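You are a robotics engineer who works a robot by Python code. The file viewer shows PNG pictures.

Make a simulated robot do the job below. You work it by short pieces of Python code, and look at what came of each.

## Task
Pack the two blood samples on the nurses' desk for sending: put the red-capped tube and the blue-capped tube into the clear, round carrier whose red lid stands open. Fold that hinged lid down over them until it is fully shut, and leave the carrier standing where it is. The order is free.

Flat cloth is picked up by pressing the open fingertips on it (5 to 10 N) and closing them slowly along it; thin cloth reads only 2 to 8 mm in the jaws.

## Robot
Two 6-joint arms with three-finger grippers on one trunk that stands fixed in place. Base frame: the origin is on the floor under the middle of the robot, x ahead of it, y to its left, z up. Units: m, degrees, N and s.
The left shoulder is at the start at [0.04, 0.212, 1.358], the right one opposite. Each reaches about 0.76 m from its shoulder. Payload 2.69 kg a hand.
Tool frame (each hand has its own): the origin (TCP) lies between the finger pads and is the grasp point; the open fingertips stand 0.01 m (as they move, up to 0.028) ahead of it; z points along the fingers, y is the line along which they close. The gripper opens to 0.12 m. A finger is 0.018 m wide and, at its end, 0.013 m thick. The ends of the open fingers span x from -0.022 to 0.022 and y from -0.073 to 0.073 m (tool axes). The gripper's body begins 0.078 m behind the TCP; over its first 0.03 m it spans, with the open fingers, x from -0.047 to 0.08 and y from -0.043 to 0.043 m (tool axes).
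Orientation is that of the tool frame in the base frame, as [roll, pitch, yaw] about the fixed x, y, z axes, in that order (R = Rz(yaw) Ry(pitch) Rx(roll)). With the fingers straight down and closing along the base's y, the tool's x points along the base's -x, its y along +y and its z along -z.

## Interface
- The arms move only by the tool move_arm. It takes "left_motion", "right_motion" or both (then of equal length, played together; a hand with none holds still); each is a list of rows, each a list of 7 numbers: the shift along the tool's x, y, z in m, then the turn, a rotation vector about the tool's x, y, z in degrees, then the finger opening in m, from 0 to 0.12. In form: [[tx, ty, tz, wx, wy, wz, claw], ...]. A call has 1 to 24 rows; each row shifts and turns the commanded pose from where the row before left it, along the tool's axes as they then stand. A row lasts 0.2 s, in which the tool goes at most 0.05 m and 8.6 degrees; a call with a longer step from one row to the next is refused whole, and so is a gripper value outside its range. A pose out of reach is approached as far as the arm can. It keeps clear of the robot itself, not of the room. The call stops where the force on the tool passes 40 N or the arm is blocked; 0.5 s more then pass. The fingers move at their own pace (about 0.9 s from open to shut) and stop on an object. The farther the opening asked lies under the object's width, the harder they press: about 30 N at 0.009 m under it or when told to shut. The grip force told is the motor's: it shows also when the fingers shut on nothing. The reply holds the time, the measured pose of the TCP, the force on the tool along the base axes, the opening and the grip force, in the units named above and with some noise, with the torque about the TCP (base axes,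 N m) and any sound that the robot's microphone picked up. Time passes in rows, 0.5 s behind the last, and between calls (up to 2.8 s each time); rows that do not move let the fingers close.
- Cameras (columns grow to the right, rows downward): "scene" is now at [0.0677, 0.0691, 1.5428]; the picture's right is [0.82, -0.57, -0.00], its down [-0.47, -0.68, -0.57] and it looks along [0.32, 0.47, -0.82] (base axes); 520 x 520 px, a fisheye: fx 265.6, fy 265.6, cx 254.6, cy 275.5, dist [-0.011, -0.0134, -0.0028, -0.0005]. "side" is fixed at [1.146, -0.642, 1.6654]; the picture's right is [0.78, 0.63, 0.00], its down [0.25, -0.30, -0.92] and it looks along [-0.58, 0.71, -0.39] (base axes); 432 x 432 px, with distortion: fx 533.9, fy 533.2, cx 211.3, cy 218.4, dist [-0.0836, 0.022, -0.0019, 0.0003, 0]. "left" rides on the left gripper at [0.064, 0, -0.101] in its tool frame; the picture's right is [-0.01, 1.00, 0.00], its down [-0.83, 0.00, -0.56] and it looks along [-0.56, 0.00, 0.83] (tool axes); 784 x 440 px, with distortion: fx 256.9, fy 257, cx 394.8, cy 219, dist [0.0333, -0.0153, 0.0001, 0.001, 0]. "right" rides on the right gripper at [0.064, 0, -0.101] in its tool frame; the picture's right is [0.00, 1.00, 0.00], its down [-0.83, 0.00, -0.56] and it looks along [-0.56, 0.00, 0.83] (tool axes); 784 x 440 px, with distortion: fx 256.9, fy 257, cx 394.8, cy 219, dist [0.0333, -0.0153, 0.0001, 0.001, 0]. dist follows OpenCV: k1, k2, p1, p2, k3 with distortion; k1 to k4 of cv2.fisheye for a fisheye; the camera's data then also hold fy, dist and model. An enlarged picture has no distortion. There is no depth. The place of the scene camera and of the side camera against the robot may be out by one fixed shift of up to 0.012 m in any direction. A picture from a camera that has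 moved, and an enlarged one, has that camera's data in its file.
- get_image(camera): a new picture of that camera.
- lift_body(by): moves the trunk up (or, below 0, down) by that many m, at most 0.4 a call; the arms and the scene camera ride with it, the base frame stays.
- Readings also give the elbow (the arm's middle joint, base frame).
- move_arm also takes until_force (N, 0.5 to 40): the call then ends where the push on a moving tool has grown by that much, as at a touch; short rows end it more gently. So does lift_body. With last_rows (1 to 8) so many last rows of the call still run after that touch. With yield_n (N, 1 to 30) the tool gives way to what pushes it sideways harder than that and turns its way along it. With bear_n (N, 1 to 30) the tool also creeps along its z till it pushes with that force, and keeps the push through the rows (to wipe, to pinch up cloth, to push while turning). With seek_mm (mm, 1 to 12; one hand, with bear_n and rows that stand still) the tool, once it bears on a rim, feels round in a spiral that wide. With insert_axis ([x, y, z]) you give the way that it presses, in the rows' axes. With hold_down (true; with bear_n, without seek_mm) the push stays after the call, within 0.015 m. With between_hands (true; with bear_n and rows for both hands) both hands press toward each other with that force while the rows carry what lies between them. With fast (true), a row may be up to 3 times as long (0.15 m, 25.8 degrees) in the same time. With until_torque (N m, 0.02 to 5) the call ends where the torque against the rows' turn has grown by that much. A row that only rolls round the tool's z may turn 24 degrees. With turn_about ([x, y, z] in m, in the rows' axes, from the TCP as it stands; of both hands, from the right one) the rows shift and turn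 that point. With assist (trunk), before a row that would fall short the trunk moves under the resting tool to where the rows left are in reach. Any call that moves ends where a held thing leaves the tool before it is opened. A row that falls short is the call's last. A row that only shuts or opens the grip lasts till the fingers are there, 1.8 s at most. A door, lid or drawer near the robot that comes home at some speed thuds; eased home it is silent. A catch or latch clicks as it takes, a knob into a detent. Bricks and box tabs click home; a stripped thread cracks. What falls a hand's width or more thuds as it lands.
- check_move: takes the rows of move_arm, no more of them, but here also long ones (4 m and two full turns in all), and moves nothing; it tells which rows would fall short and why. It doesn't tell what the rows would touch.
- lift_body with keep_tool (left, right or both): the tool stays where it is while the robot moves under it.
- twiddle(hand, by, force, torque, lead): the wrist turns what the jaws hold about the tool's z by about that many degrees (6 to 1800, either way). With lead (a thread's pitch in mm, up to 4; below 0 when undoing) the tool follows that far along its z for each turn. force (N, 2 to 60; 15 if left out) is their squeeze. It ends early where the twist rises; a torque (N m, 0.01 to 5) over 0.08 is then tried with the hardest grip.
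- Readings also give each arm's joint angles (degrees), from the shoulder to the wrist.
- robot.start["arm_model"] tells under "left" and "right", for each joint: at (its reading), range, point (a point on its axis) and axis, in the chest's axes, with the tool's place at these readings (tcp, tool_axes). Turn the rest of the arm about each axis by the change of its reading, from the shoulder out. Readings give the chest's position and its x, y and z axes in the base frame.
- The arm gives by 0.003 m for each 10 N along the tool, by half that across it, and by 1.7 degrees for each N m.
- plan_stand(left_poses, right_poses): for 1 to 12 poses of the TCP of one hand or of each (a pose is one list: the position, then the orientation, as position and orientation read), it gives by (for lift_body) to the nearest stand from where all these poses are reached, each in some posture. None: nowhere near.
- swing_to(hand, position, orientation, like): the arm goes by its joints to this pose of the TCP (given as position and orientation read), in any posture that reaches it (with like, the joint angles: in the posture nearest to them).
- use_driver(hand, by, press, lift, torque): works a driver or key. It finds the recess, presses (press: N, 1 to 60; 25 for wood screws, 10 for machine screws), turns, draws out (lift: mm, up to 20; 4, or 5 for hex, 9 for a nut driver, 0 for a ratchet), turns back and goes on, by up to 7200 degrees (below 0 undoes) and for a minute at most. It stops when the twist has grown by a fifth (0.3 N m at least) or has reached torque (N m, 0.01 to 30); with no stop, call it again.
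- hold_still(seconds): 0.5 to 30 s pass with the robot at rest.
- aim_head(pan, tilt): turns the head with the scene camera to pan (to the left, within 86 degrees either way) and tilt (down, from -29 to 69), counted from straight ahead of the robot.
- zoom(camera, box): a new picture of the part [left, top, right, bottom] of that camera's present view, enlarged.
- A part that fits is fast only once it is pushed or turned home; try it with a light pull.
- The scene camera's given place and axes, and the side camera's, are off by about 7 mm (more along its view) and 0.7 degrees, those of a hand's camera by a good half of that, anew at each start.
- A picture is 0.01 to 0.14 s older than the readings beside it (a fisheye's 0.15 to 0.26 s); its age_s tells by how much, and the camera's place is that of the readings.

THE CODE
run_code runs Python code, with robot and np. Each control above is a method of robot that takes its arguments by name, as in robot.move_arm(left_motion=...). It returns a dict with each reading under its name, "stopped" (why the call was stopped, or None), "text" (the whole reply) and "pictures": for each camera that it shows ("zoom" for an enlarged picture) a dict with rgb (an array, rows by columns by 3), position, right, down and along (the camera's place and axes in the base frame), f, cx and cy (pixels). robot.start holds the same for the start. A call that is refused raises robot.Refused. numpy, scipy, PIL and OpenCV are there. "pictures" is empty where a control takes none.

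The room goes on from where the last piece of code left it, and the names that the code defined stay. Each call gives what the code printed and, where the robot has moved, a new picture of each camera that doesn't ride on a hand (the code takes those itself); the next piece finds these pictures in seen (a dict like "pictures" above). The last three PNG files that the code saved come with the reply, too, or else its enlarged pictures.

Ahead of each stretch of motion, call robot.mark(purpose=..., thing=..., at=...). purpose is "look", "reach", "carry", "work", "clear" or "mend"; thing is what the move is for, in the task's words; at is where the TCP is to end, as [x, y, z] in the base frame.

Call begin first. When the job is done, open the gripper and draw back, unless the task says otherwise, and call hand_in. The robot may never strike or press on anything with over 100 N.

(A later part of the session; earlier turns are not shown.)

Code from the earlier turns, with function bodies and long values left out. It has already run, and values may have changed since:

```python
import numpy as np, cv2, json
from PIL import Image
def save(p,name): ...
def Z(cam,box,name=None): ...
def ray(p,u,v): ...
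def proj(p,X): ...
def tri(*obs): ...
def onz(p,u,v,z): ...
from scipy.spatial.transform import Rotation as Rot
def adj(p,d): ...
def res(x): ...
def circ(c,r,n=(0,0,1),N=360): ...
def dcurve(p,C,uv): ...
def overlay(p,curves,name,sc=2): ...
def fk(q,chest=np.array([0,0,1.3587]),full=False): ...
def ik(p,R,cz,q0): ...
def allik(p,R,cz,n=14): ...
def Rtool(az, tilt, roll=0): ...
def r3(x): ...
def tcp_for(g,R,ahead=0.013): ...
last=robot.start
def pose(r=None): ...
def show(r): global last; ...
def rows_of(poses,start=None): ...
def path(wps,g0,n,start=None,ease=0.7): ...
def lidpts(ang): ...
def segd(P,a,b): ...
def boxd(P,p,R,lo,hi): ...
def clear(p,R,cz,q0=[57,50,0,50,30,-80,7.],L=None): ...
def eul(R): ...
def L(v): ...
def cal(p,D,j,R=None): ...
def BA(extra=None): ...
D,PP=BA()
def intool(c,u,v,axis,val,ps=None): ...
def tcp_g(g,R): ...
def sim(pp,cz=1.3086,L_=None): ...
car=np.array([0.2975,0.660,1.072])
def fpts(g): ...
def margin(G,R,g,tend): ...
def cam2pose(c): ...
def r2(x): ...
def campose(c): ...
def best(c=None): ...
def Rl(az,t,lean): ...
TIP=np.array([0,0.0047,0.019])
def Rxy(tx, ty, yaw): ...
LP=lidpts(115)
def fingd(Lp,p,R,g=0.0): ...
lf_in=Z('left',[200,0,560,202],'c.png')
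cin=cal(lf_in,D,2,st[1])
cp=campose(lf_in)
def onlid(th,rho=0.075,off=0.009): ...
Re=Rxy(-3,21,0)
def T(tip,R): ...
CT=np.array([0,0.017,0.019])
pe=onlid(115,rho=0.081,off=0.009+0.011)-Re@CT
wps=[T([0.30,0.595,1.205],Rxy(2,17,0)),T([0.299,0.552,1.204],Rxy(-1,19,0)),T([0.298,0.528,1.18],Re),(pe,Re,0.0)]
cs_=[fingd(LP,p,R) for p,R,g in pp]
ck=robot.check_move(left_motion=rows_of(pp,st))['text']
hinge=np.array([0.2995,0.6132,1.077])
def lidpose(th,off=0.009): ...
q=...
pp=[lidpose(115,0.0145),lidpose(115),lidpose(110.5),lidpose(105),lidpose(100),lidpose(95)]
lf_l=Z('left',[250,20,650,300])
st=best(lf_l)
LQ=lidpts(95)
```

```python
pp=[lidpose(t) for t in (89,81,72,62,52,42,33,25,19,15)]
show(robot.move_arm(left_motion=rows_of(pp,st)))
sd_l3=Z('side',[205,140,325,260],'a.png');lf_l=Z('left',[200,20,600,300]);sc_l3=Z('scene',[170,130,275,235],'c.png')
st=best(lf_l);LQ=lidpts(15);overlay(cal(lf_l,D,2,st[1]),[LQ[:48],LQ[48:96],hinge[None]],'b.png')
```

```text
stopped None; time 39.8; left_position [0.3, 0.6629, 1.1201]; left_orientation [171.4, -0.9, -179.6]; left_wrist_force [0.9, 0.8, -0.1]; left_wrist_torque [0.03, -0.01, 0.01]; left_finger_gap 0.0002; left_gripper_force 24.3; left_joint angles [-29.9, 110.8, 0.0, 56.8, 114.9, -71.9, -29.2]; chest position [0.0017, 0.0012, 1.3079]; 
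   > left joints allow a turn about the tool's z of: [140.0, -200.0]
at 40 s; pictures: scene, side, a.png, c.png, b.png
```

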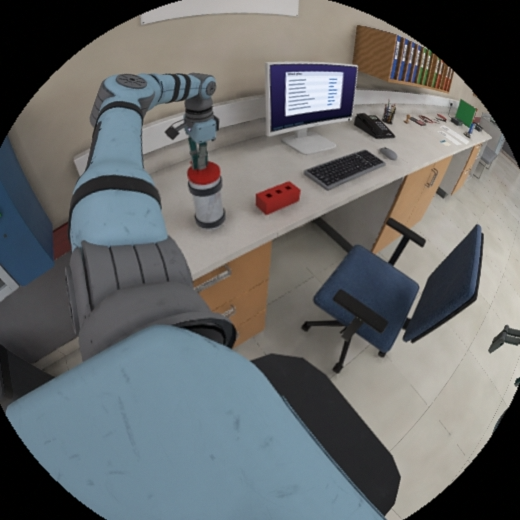

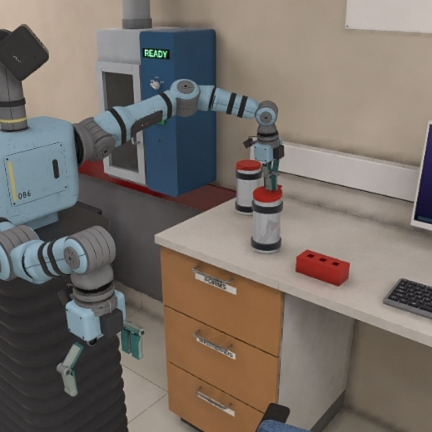

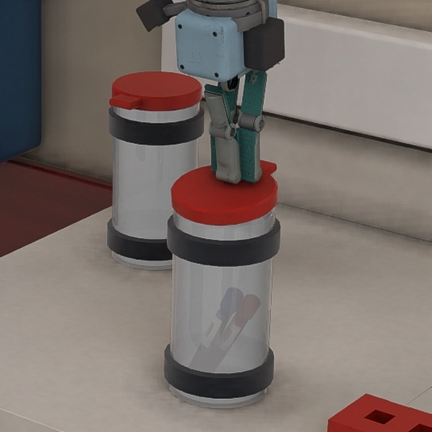

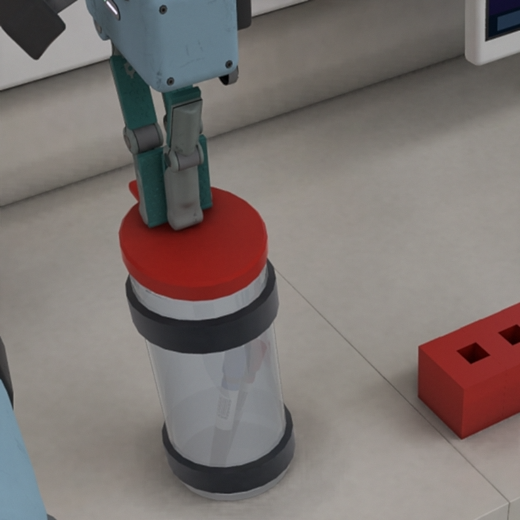

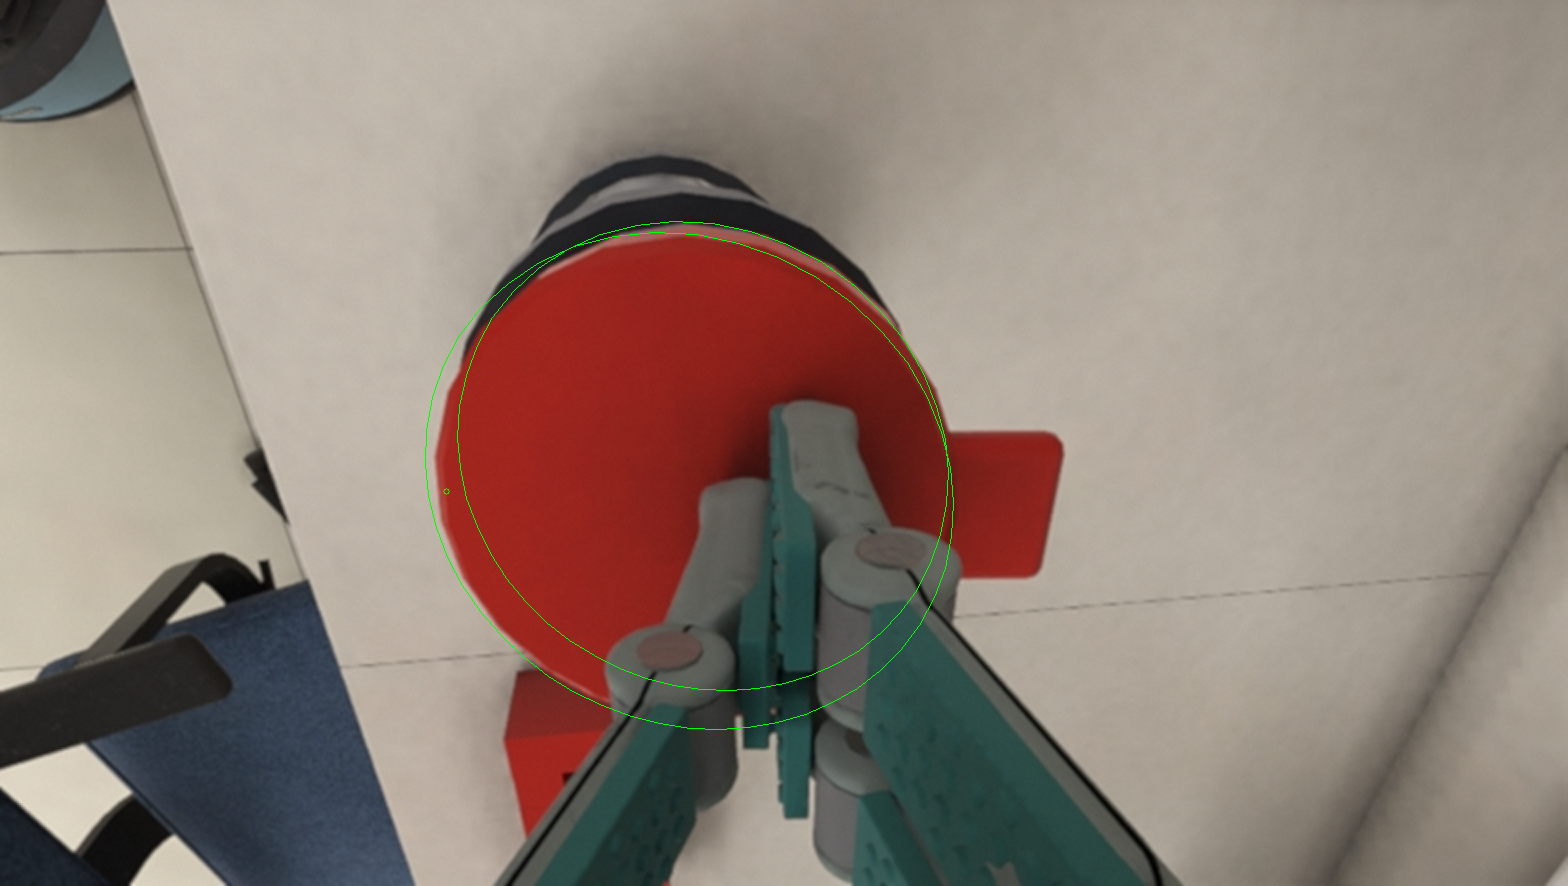

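```python
pp=[lidpose(t) for t in (11.5,8.5,6,4,2.5)]
p,R,g=pp[-1]
pp+=[(p+[0,0,-0.0013*k],R,0.0) for k in range(1,11)]
show(robot.move_arm(left_motion=rows_of(pp,st),until_force=10))
sd_l4=Z('side',[225,148,297,220],'a.png');lf_l=Z('left',[200,20,600,300],'b.png');sc_l4=Z('scene',[170,130,275,235],'c.png')
```

```text
stopped stopped in row 6 (left hand): the force on the tool changed by as much as was asked; the commanded pose now lies on the row's line, as far along as the tool got; time 41.5; left_position [0.2979, 0.6687, 1.112]; left_orientation [172.2, 0.4, 179.8]; left_wrist_force [-0.7, -0.6, 2.6]; left_wrist_torque [-0.05, 0.06, -0.03]; left_finger_gap 0.0002; left_gripper_force 24.1; left_joint angles [-32.3, 110.1, 0.0, 54.1, 118.2, -70.1, -33.0]; chest position [-0.0015, -0.0012, 1.3072]; 
   > left joints allow a turn about the tool's z of: [140.0, -200.0]
   > heard: click
   > stopped in row 6 (left hand): the force on the tool changed by as much as was asked; the commanded pose now lies on the row's line, as far along as the tool got
at 41 s; pictures: scene, side, a.png, b.png, c.png
```

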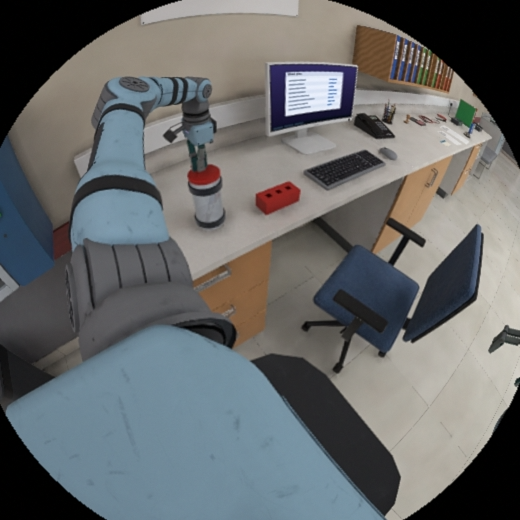

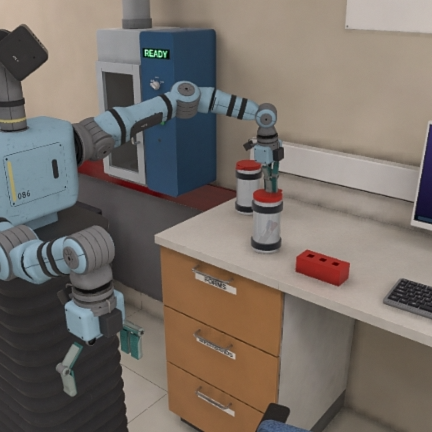

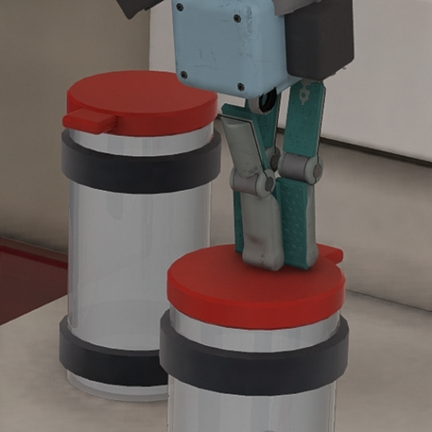

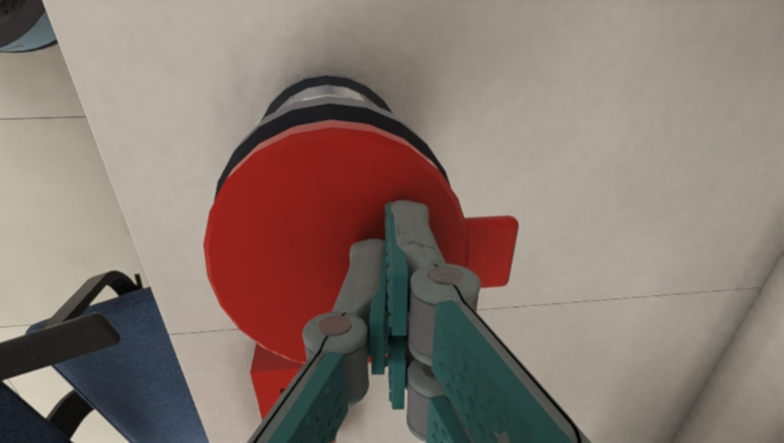

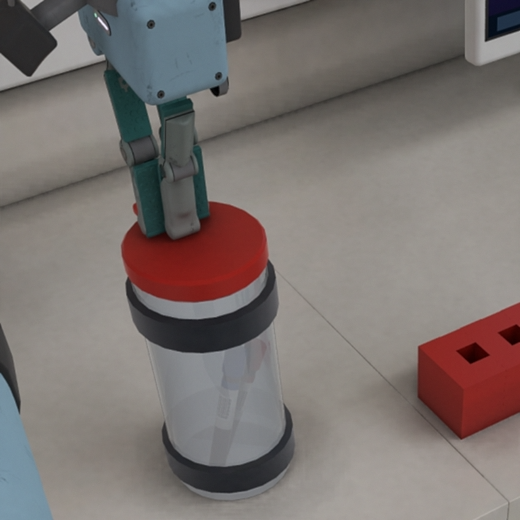

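```python
s5=Z('side',[243,178,293,228]);c5=Z('scene',[180,155,230,205])
cs5=cal(s5,D,1);cc5=cal(c5,D,0)
def redmask(p):
    im=np.asarray(p['rgb']).astype(float);return (im[...,0]>1.8*im[...,1])&(im[...,0]>55)
for pic,n in((s5,'a'),(c5,'b')):
    im=cv2.resize(np.clip(np.asarray(pic['rgb']).astype(float)*1.5,0,255).astype(np.uint8),None,fx=2,fy=2,interpolation=cv2.INTER_CUBIC);Image.fromarray(im).save(n+'.png')
# gap between lid's lower edge and the band, by column, in the side picture
im=np.asarray(s5['rgb']).astype(float);m=redmask(s5);mm=((car-cs5['position'])@cs5['along'])/cs5['f']*1000
cols=np.where(m[150:].any(0))[0];print(cols.min(),cols.max(),mm)
for u in np.linspace(cols.min()+12,cols.max()-12,12).astype(int):
    v=np.where(m[:,u])[0].max();w=v+3
    while w<431 and im[w,u].mean()>65: w+=1
    print(u,v,round((w-v)*mm/0.92,1))
```

```text
86 340 0.3603947679658205
98 184 13.3
118 196 13.3
139 203 13.7
160 209 13.3
181 212 13.3
202 214 13.3
223 215 13.3
244 214 13.3
265 212 13.3
286 208 12.9
307 201 12.9
328 189 12.5
at 41 s; pictures: a.png, b.png
```

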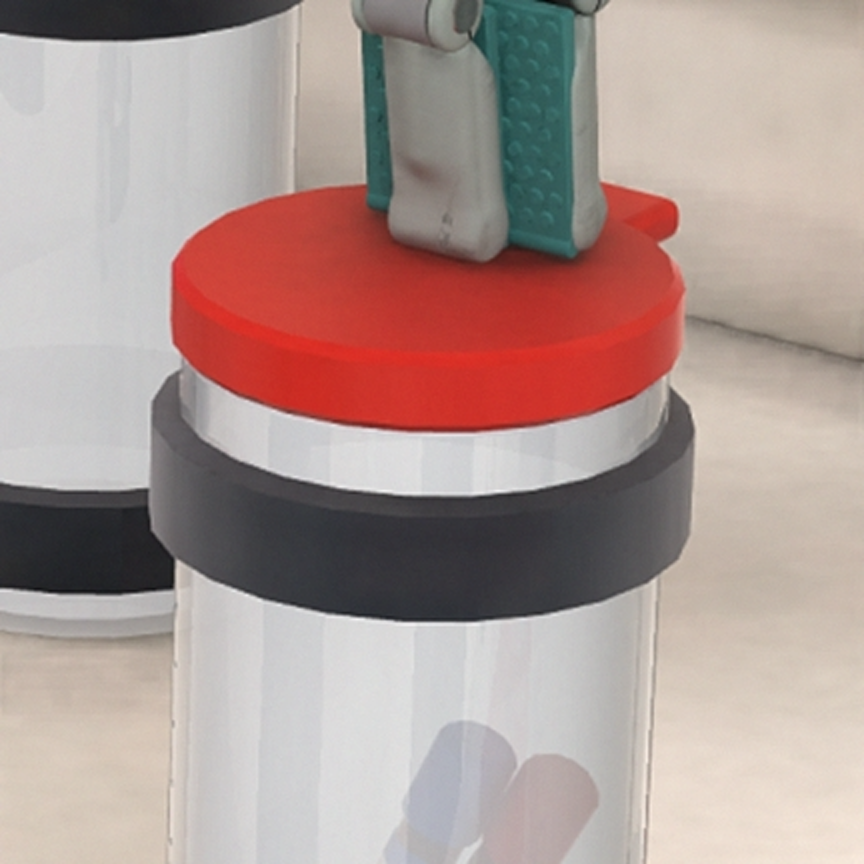

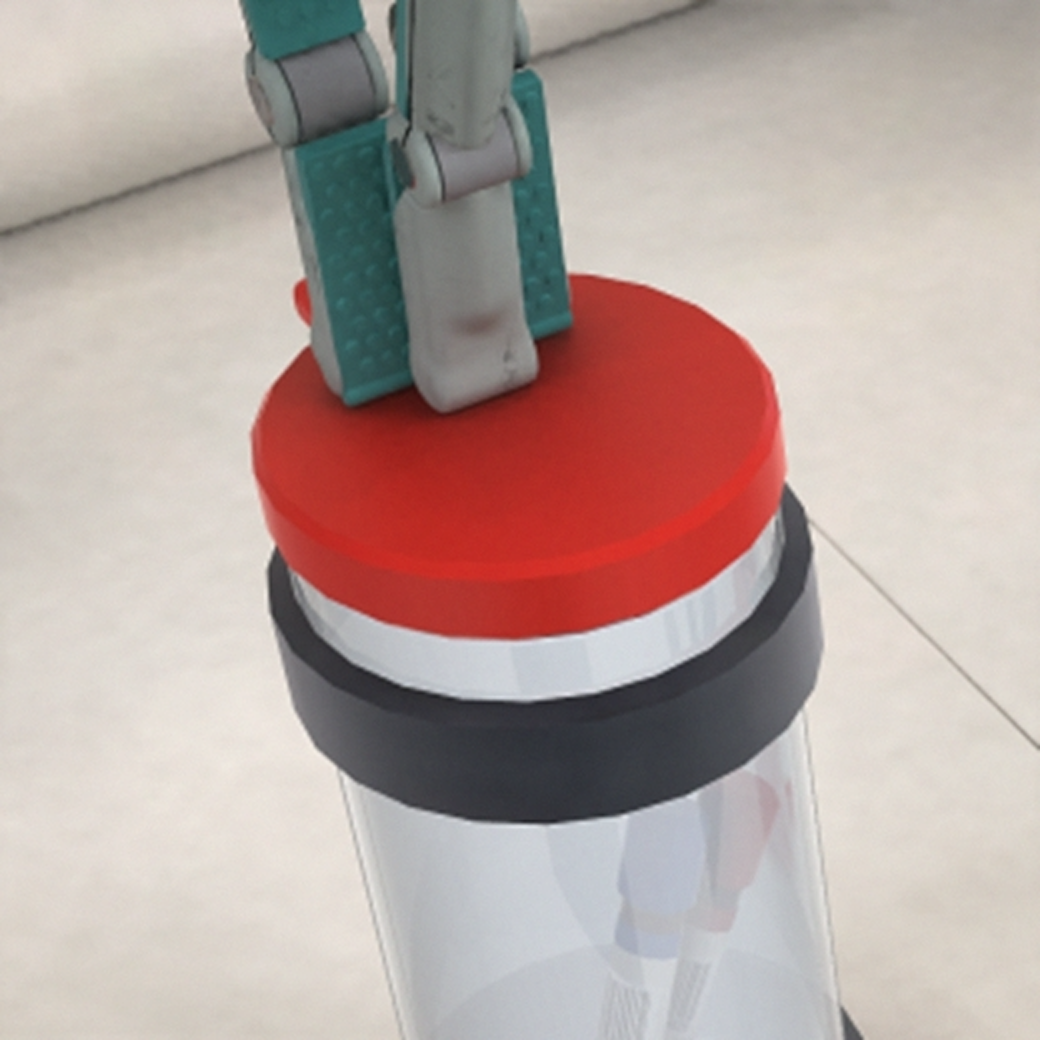

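```python
st=best(lf_l);p,R=st
Rf=Rxy(0,5,0)
wps=[(p+[0,-0.002,0.025],R,0.0),(np.array([0.30,0.635,1.20]),R,0.05),(np.array([0.30,0.55,1.27]),Rf,0.12)]
pp=path(wps,0.0,8,start=st)
ck=robot.check_move(left_motion=rows_of(pp,st))['text'];print(ck)
assert ck.startswith('every')
robot.mark(purpose='clear',thing='hinged red lid',at=[0.30,0.55,1.27])
show(robot.move_arm(left_motion=rows_of(pp,st)))
s6=Z('side',[243,178,293,228],'c.png');e1=Z('scene',[180,160,310,260],'a.png');e2=Z('side',[220,145,360,295],'b.png')
im=np.asarray(s6['rgb']).astype(float);m=redmask(s6);cols=np.where(m[150:].any(0))[0]
for u in np.linspace(cols.min()+12,cols.max()-12,12).astype(int):
    v=np.where(m[:,u])[0].max();w=v+3
    while w<431 and im[w,u].mean()>65: w+=1
    print(u,v,round((w-v)*mm/0.92,1),end=' | ')
```

```text
every row is in reach
stopped None; time 43.4; left_position [0.3011, 0.5527, 1.2688]; left_orientation [174.9, -0.1, 179.9]; left_wrist_force [-0.1, 0.2, -0.3]; left_wrist_torque [0.01, 0.02, 0.03]; left_finger_gap 0.1201; left_gripper_force 0.1; left_joint angles [-2.2, 120.8, 0.0, 77.1, 115.6, -93.5, -11.5]; chest position [-0.0003, 0.0002, 1.3073]; 
   > left joints allow a turn about the tool's z of: [160.0, -180.0]
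97 184 12.9 | 117 196 13.3 | 138 203 13.7 | 159 209 13.3 | 180 212 13.3 | 201 214 13.3 | 222 215 13.3 | 243 214 13.3 | 264 212 13.3 | 285 208 12.9 | 306 202 12.9 | 327 189 12.5 |
at 43 s; pictures: scene, side, c.png, a.png, b.png
```

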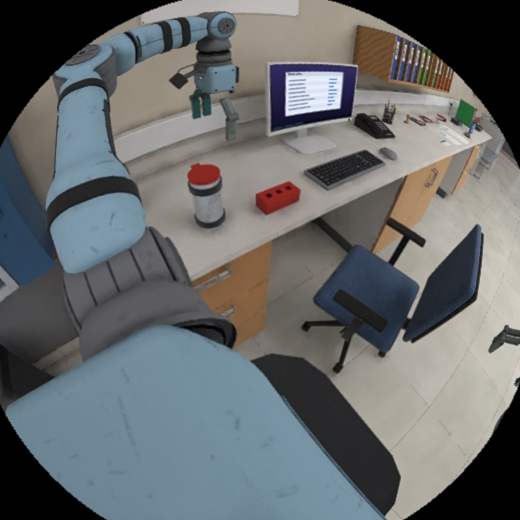

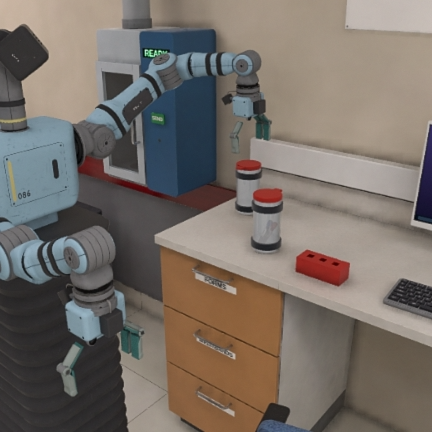

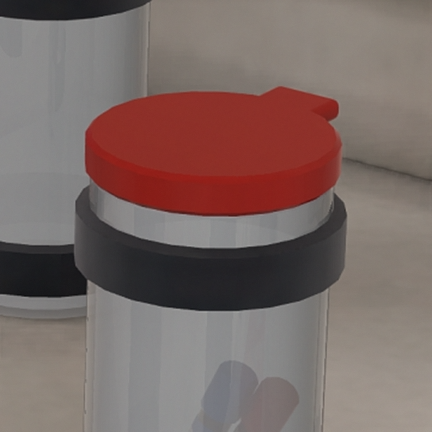

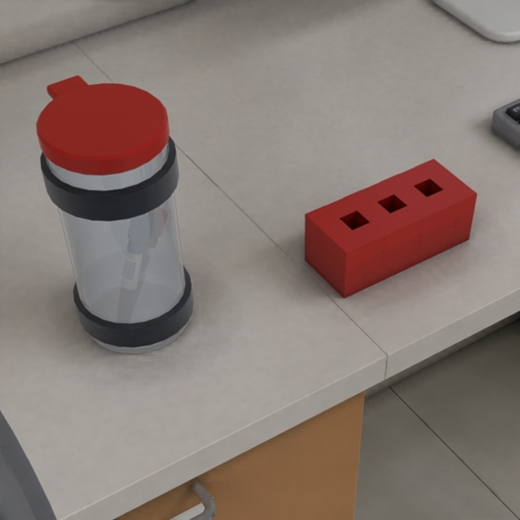

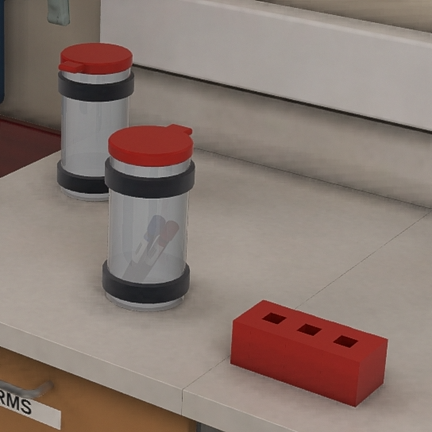

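Request:
hand_in()

```text
Handed in.
```

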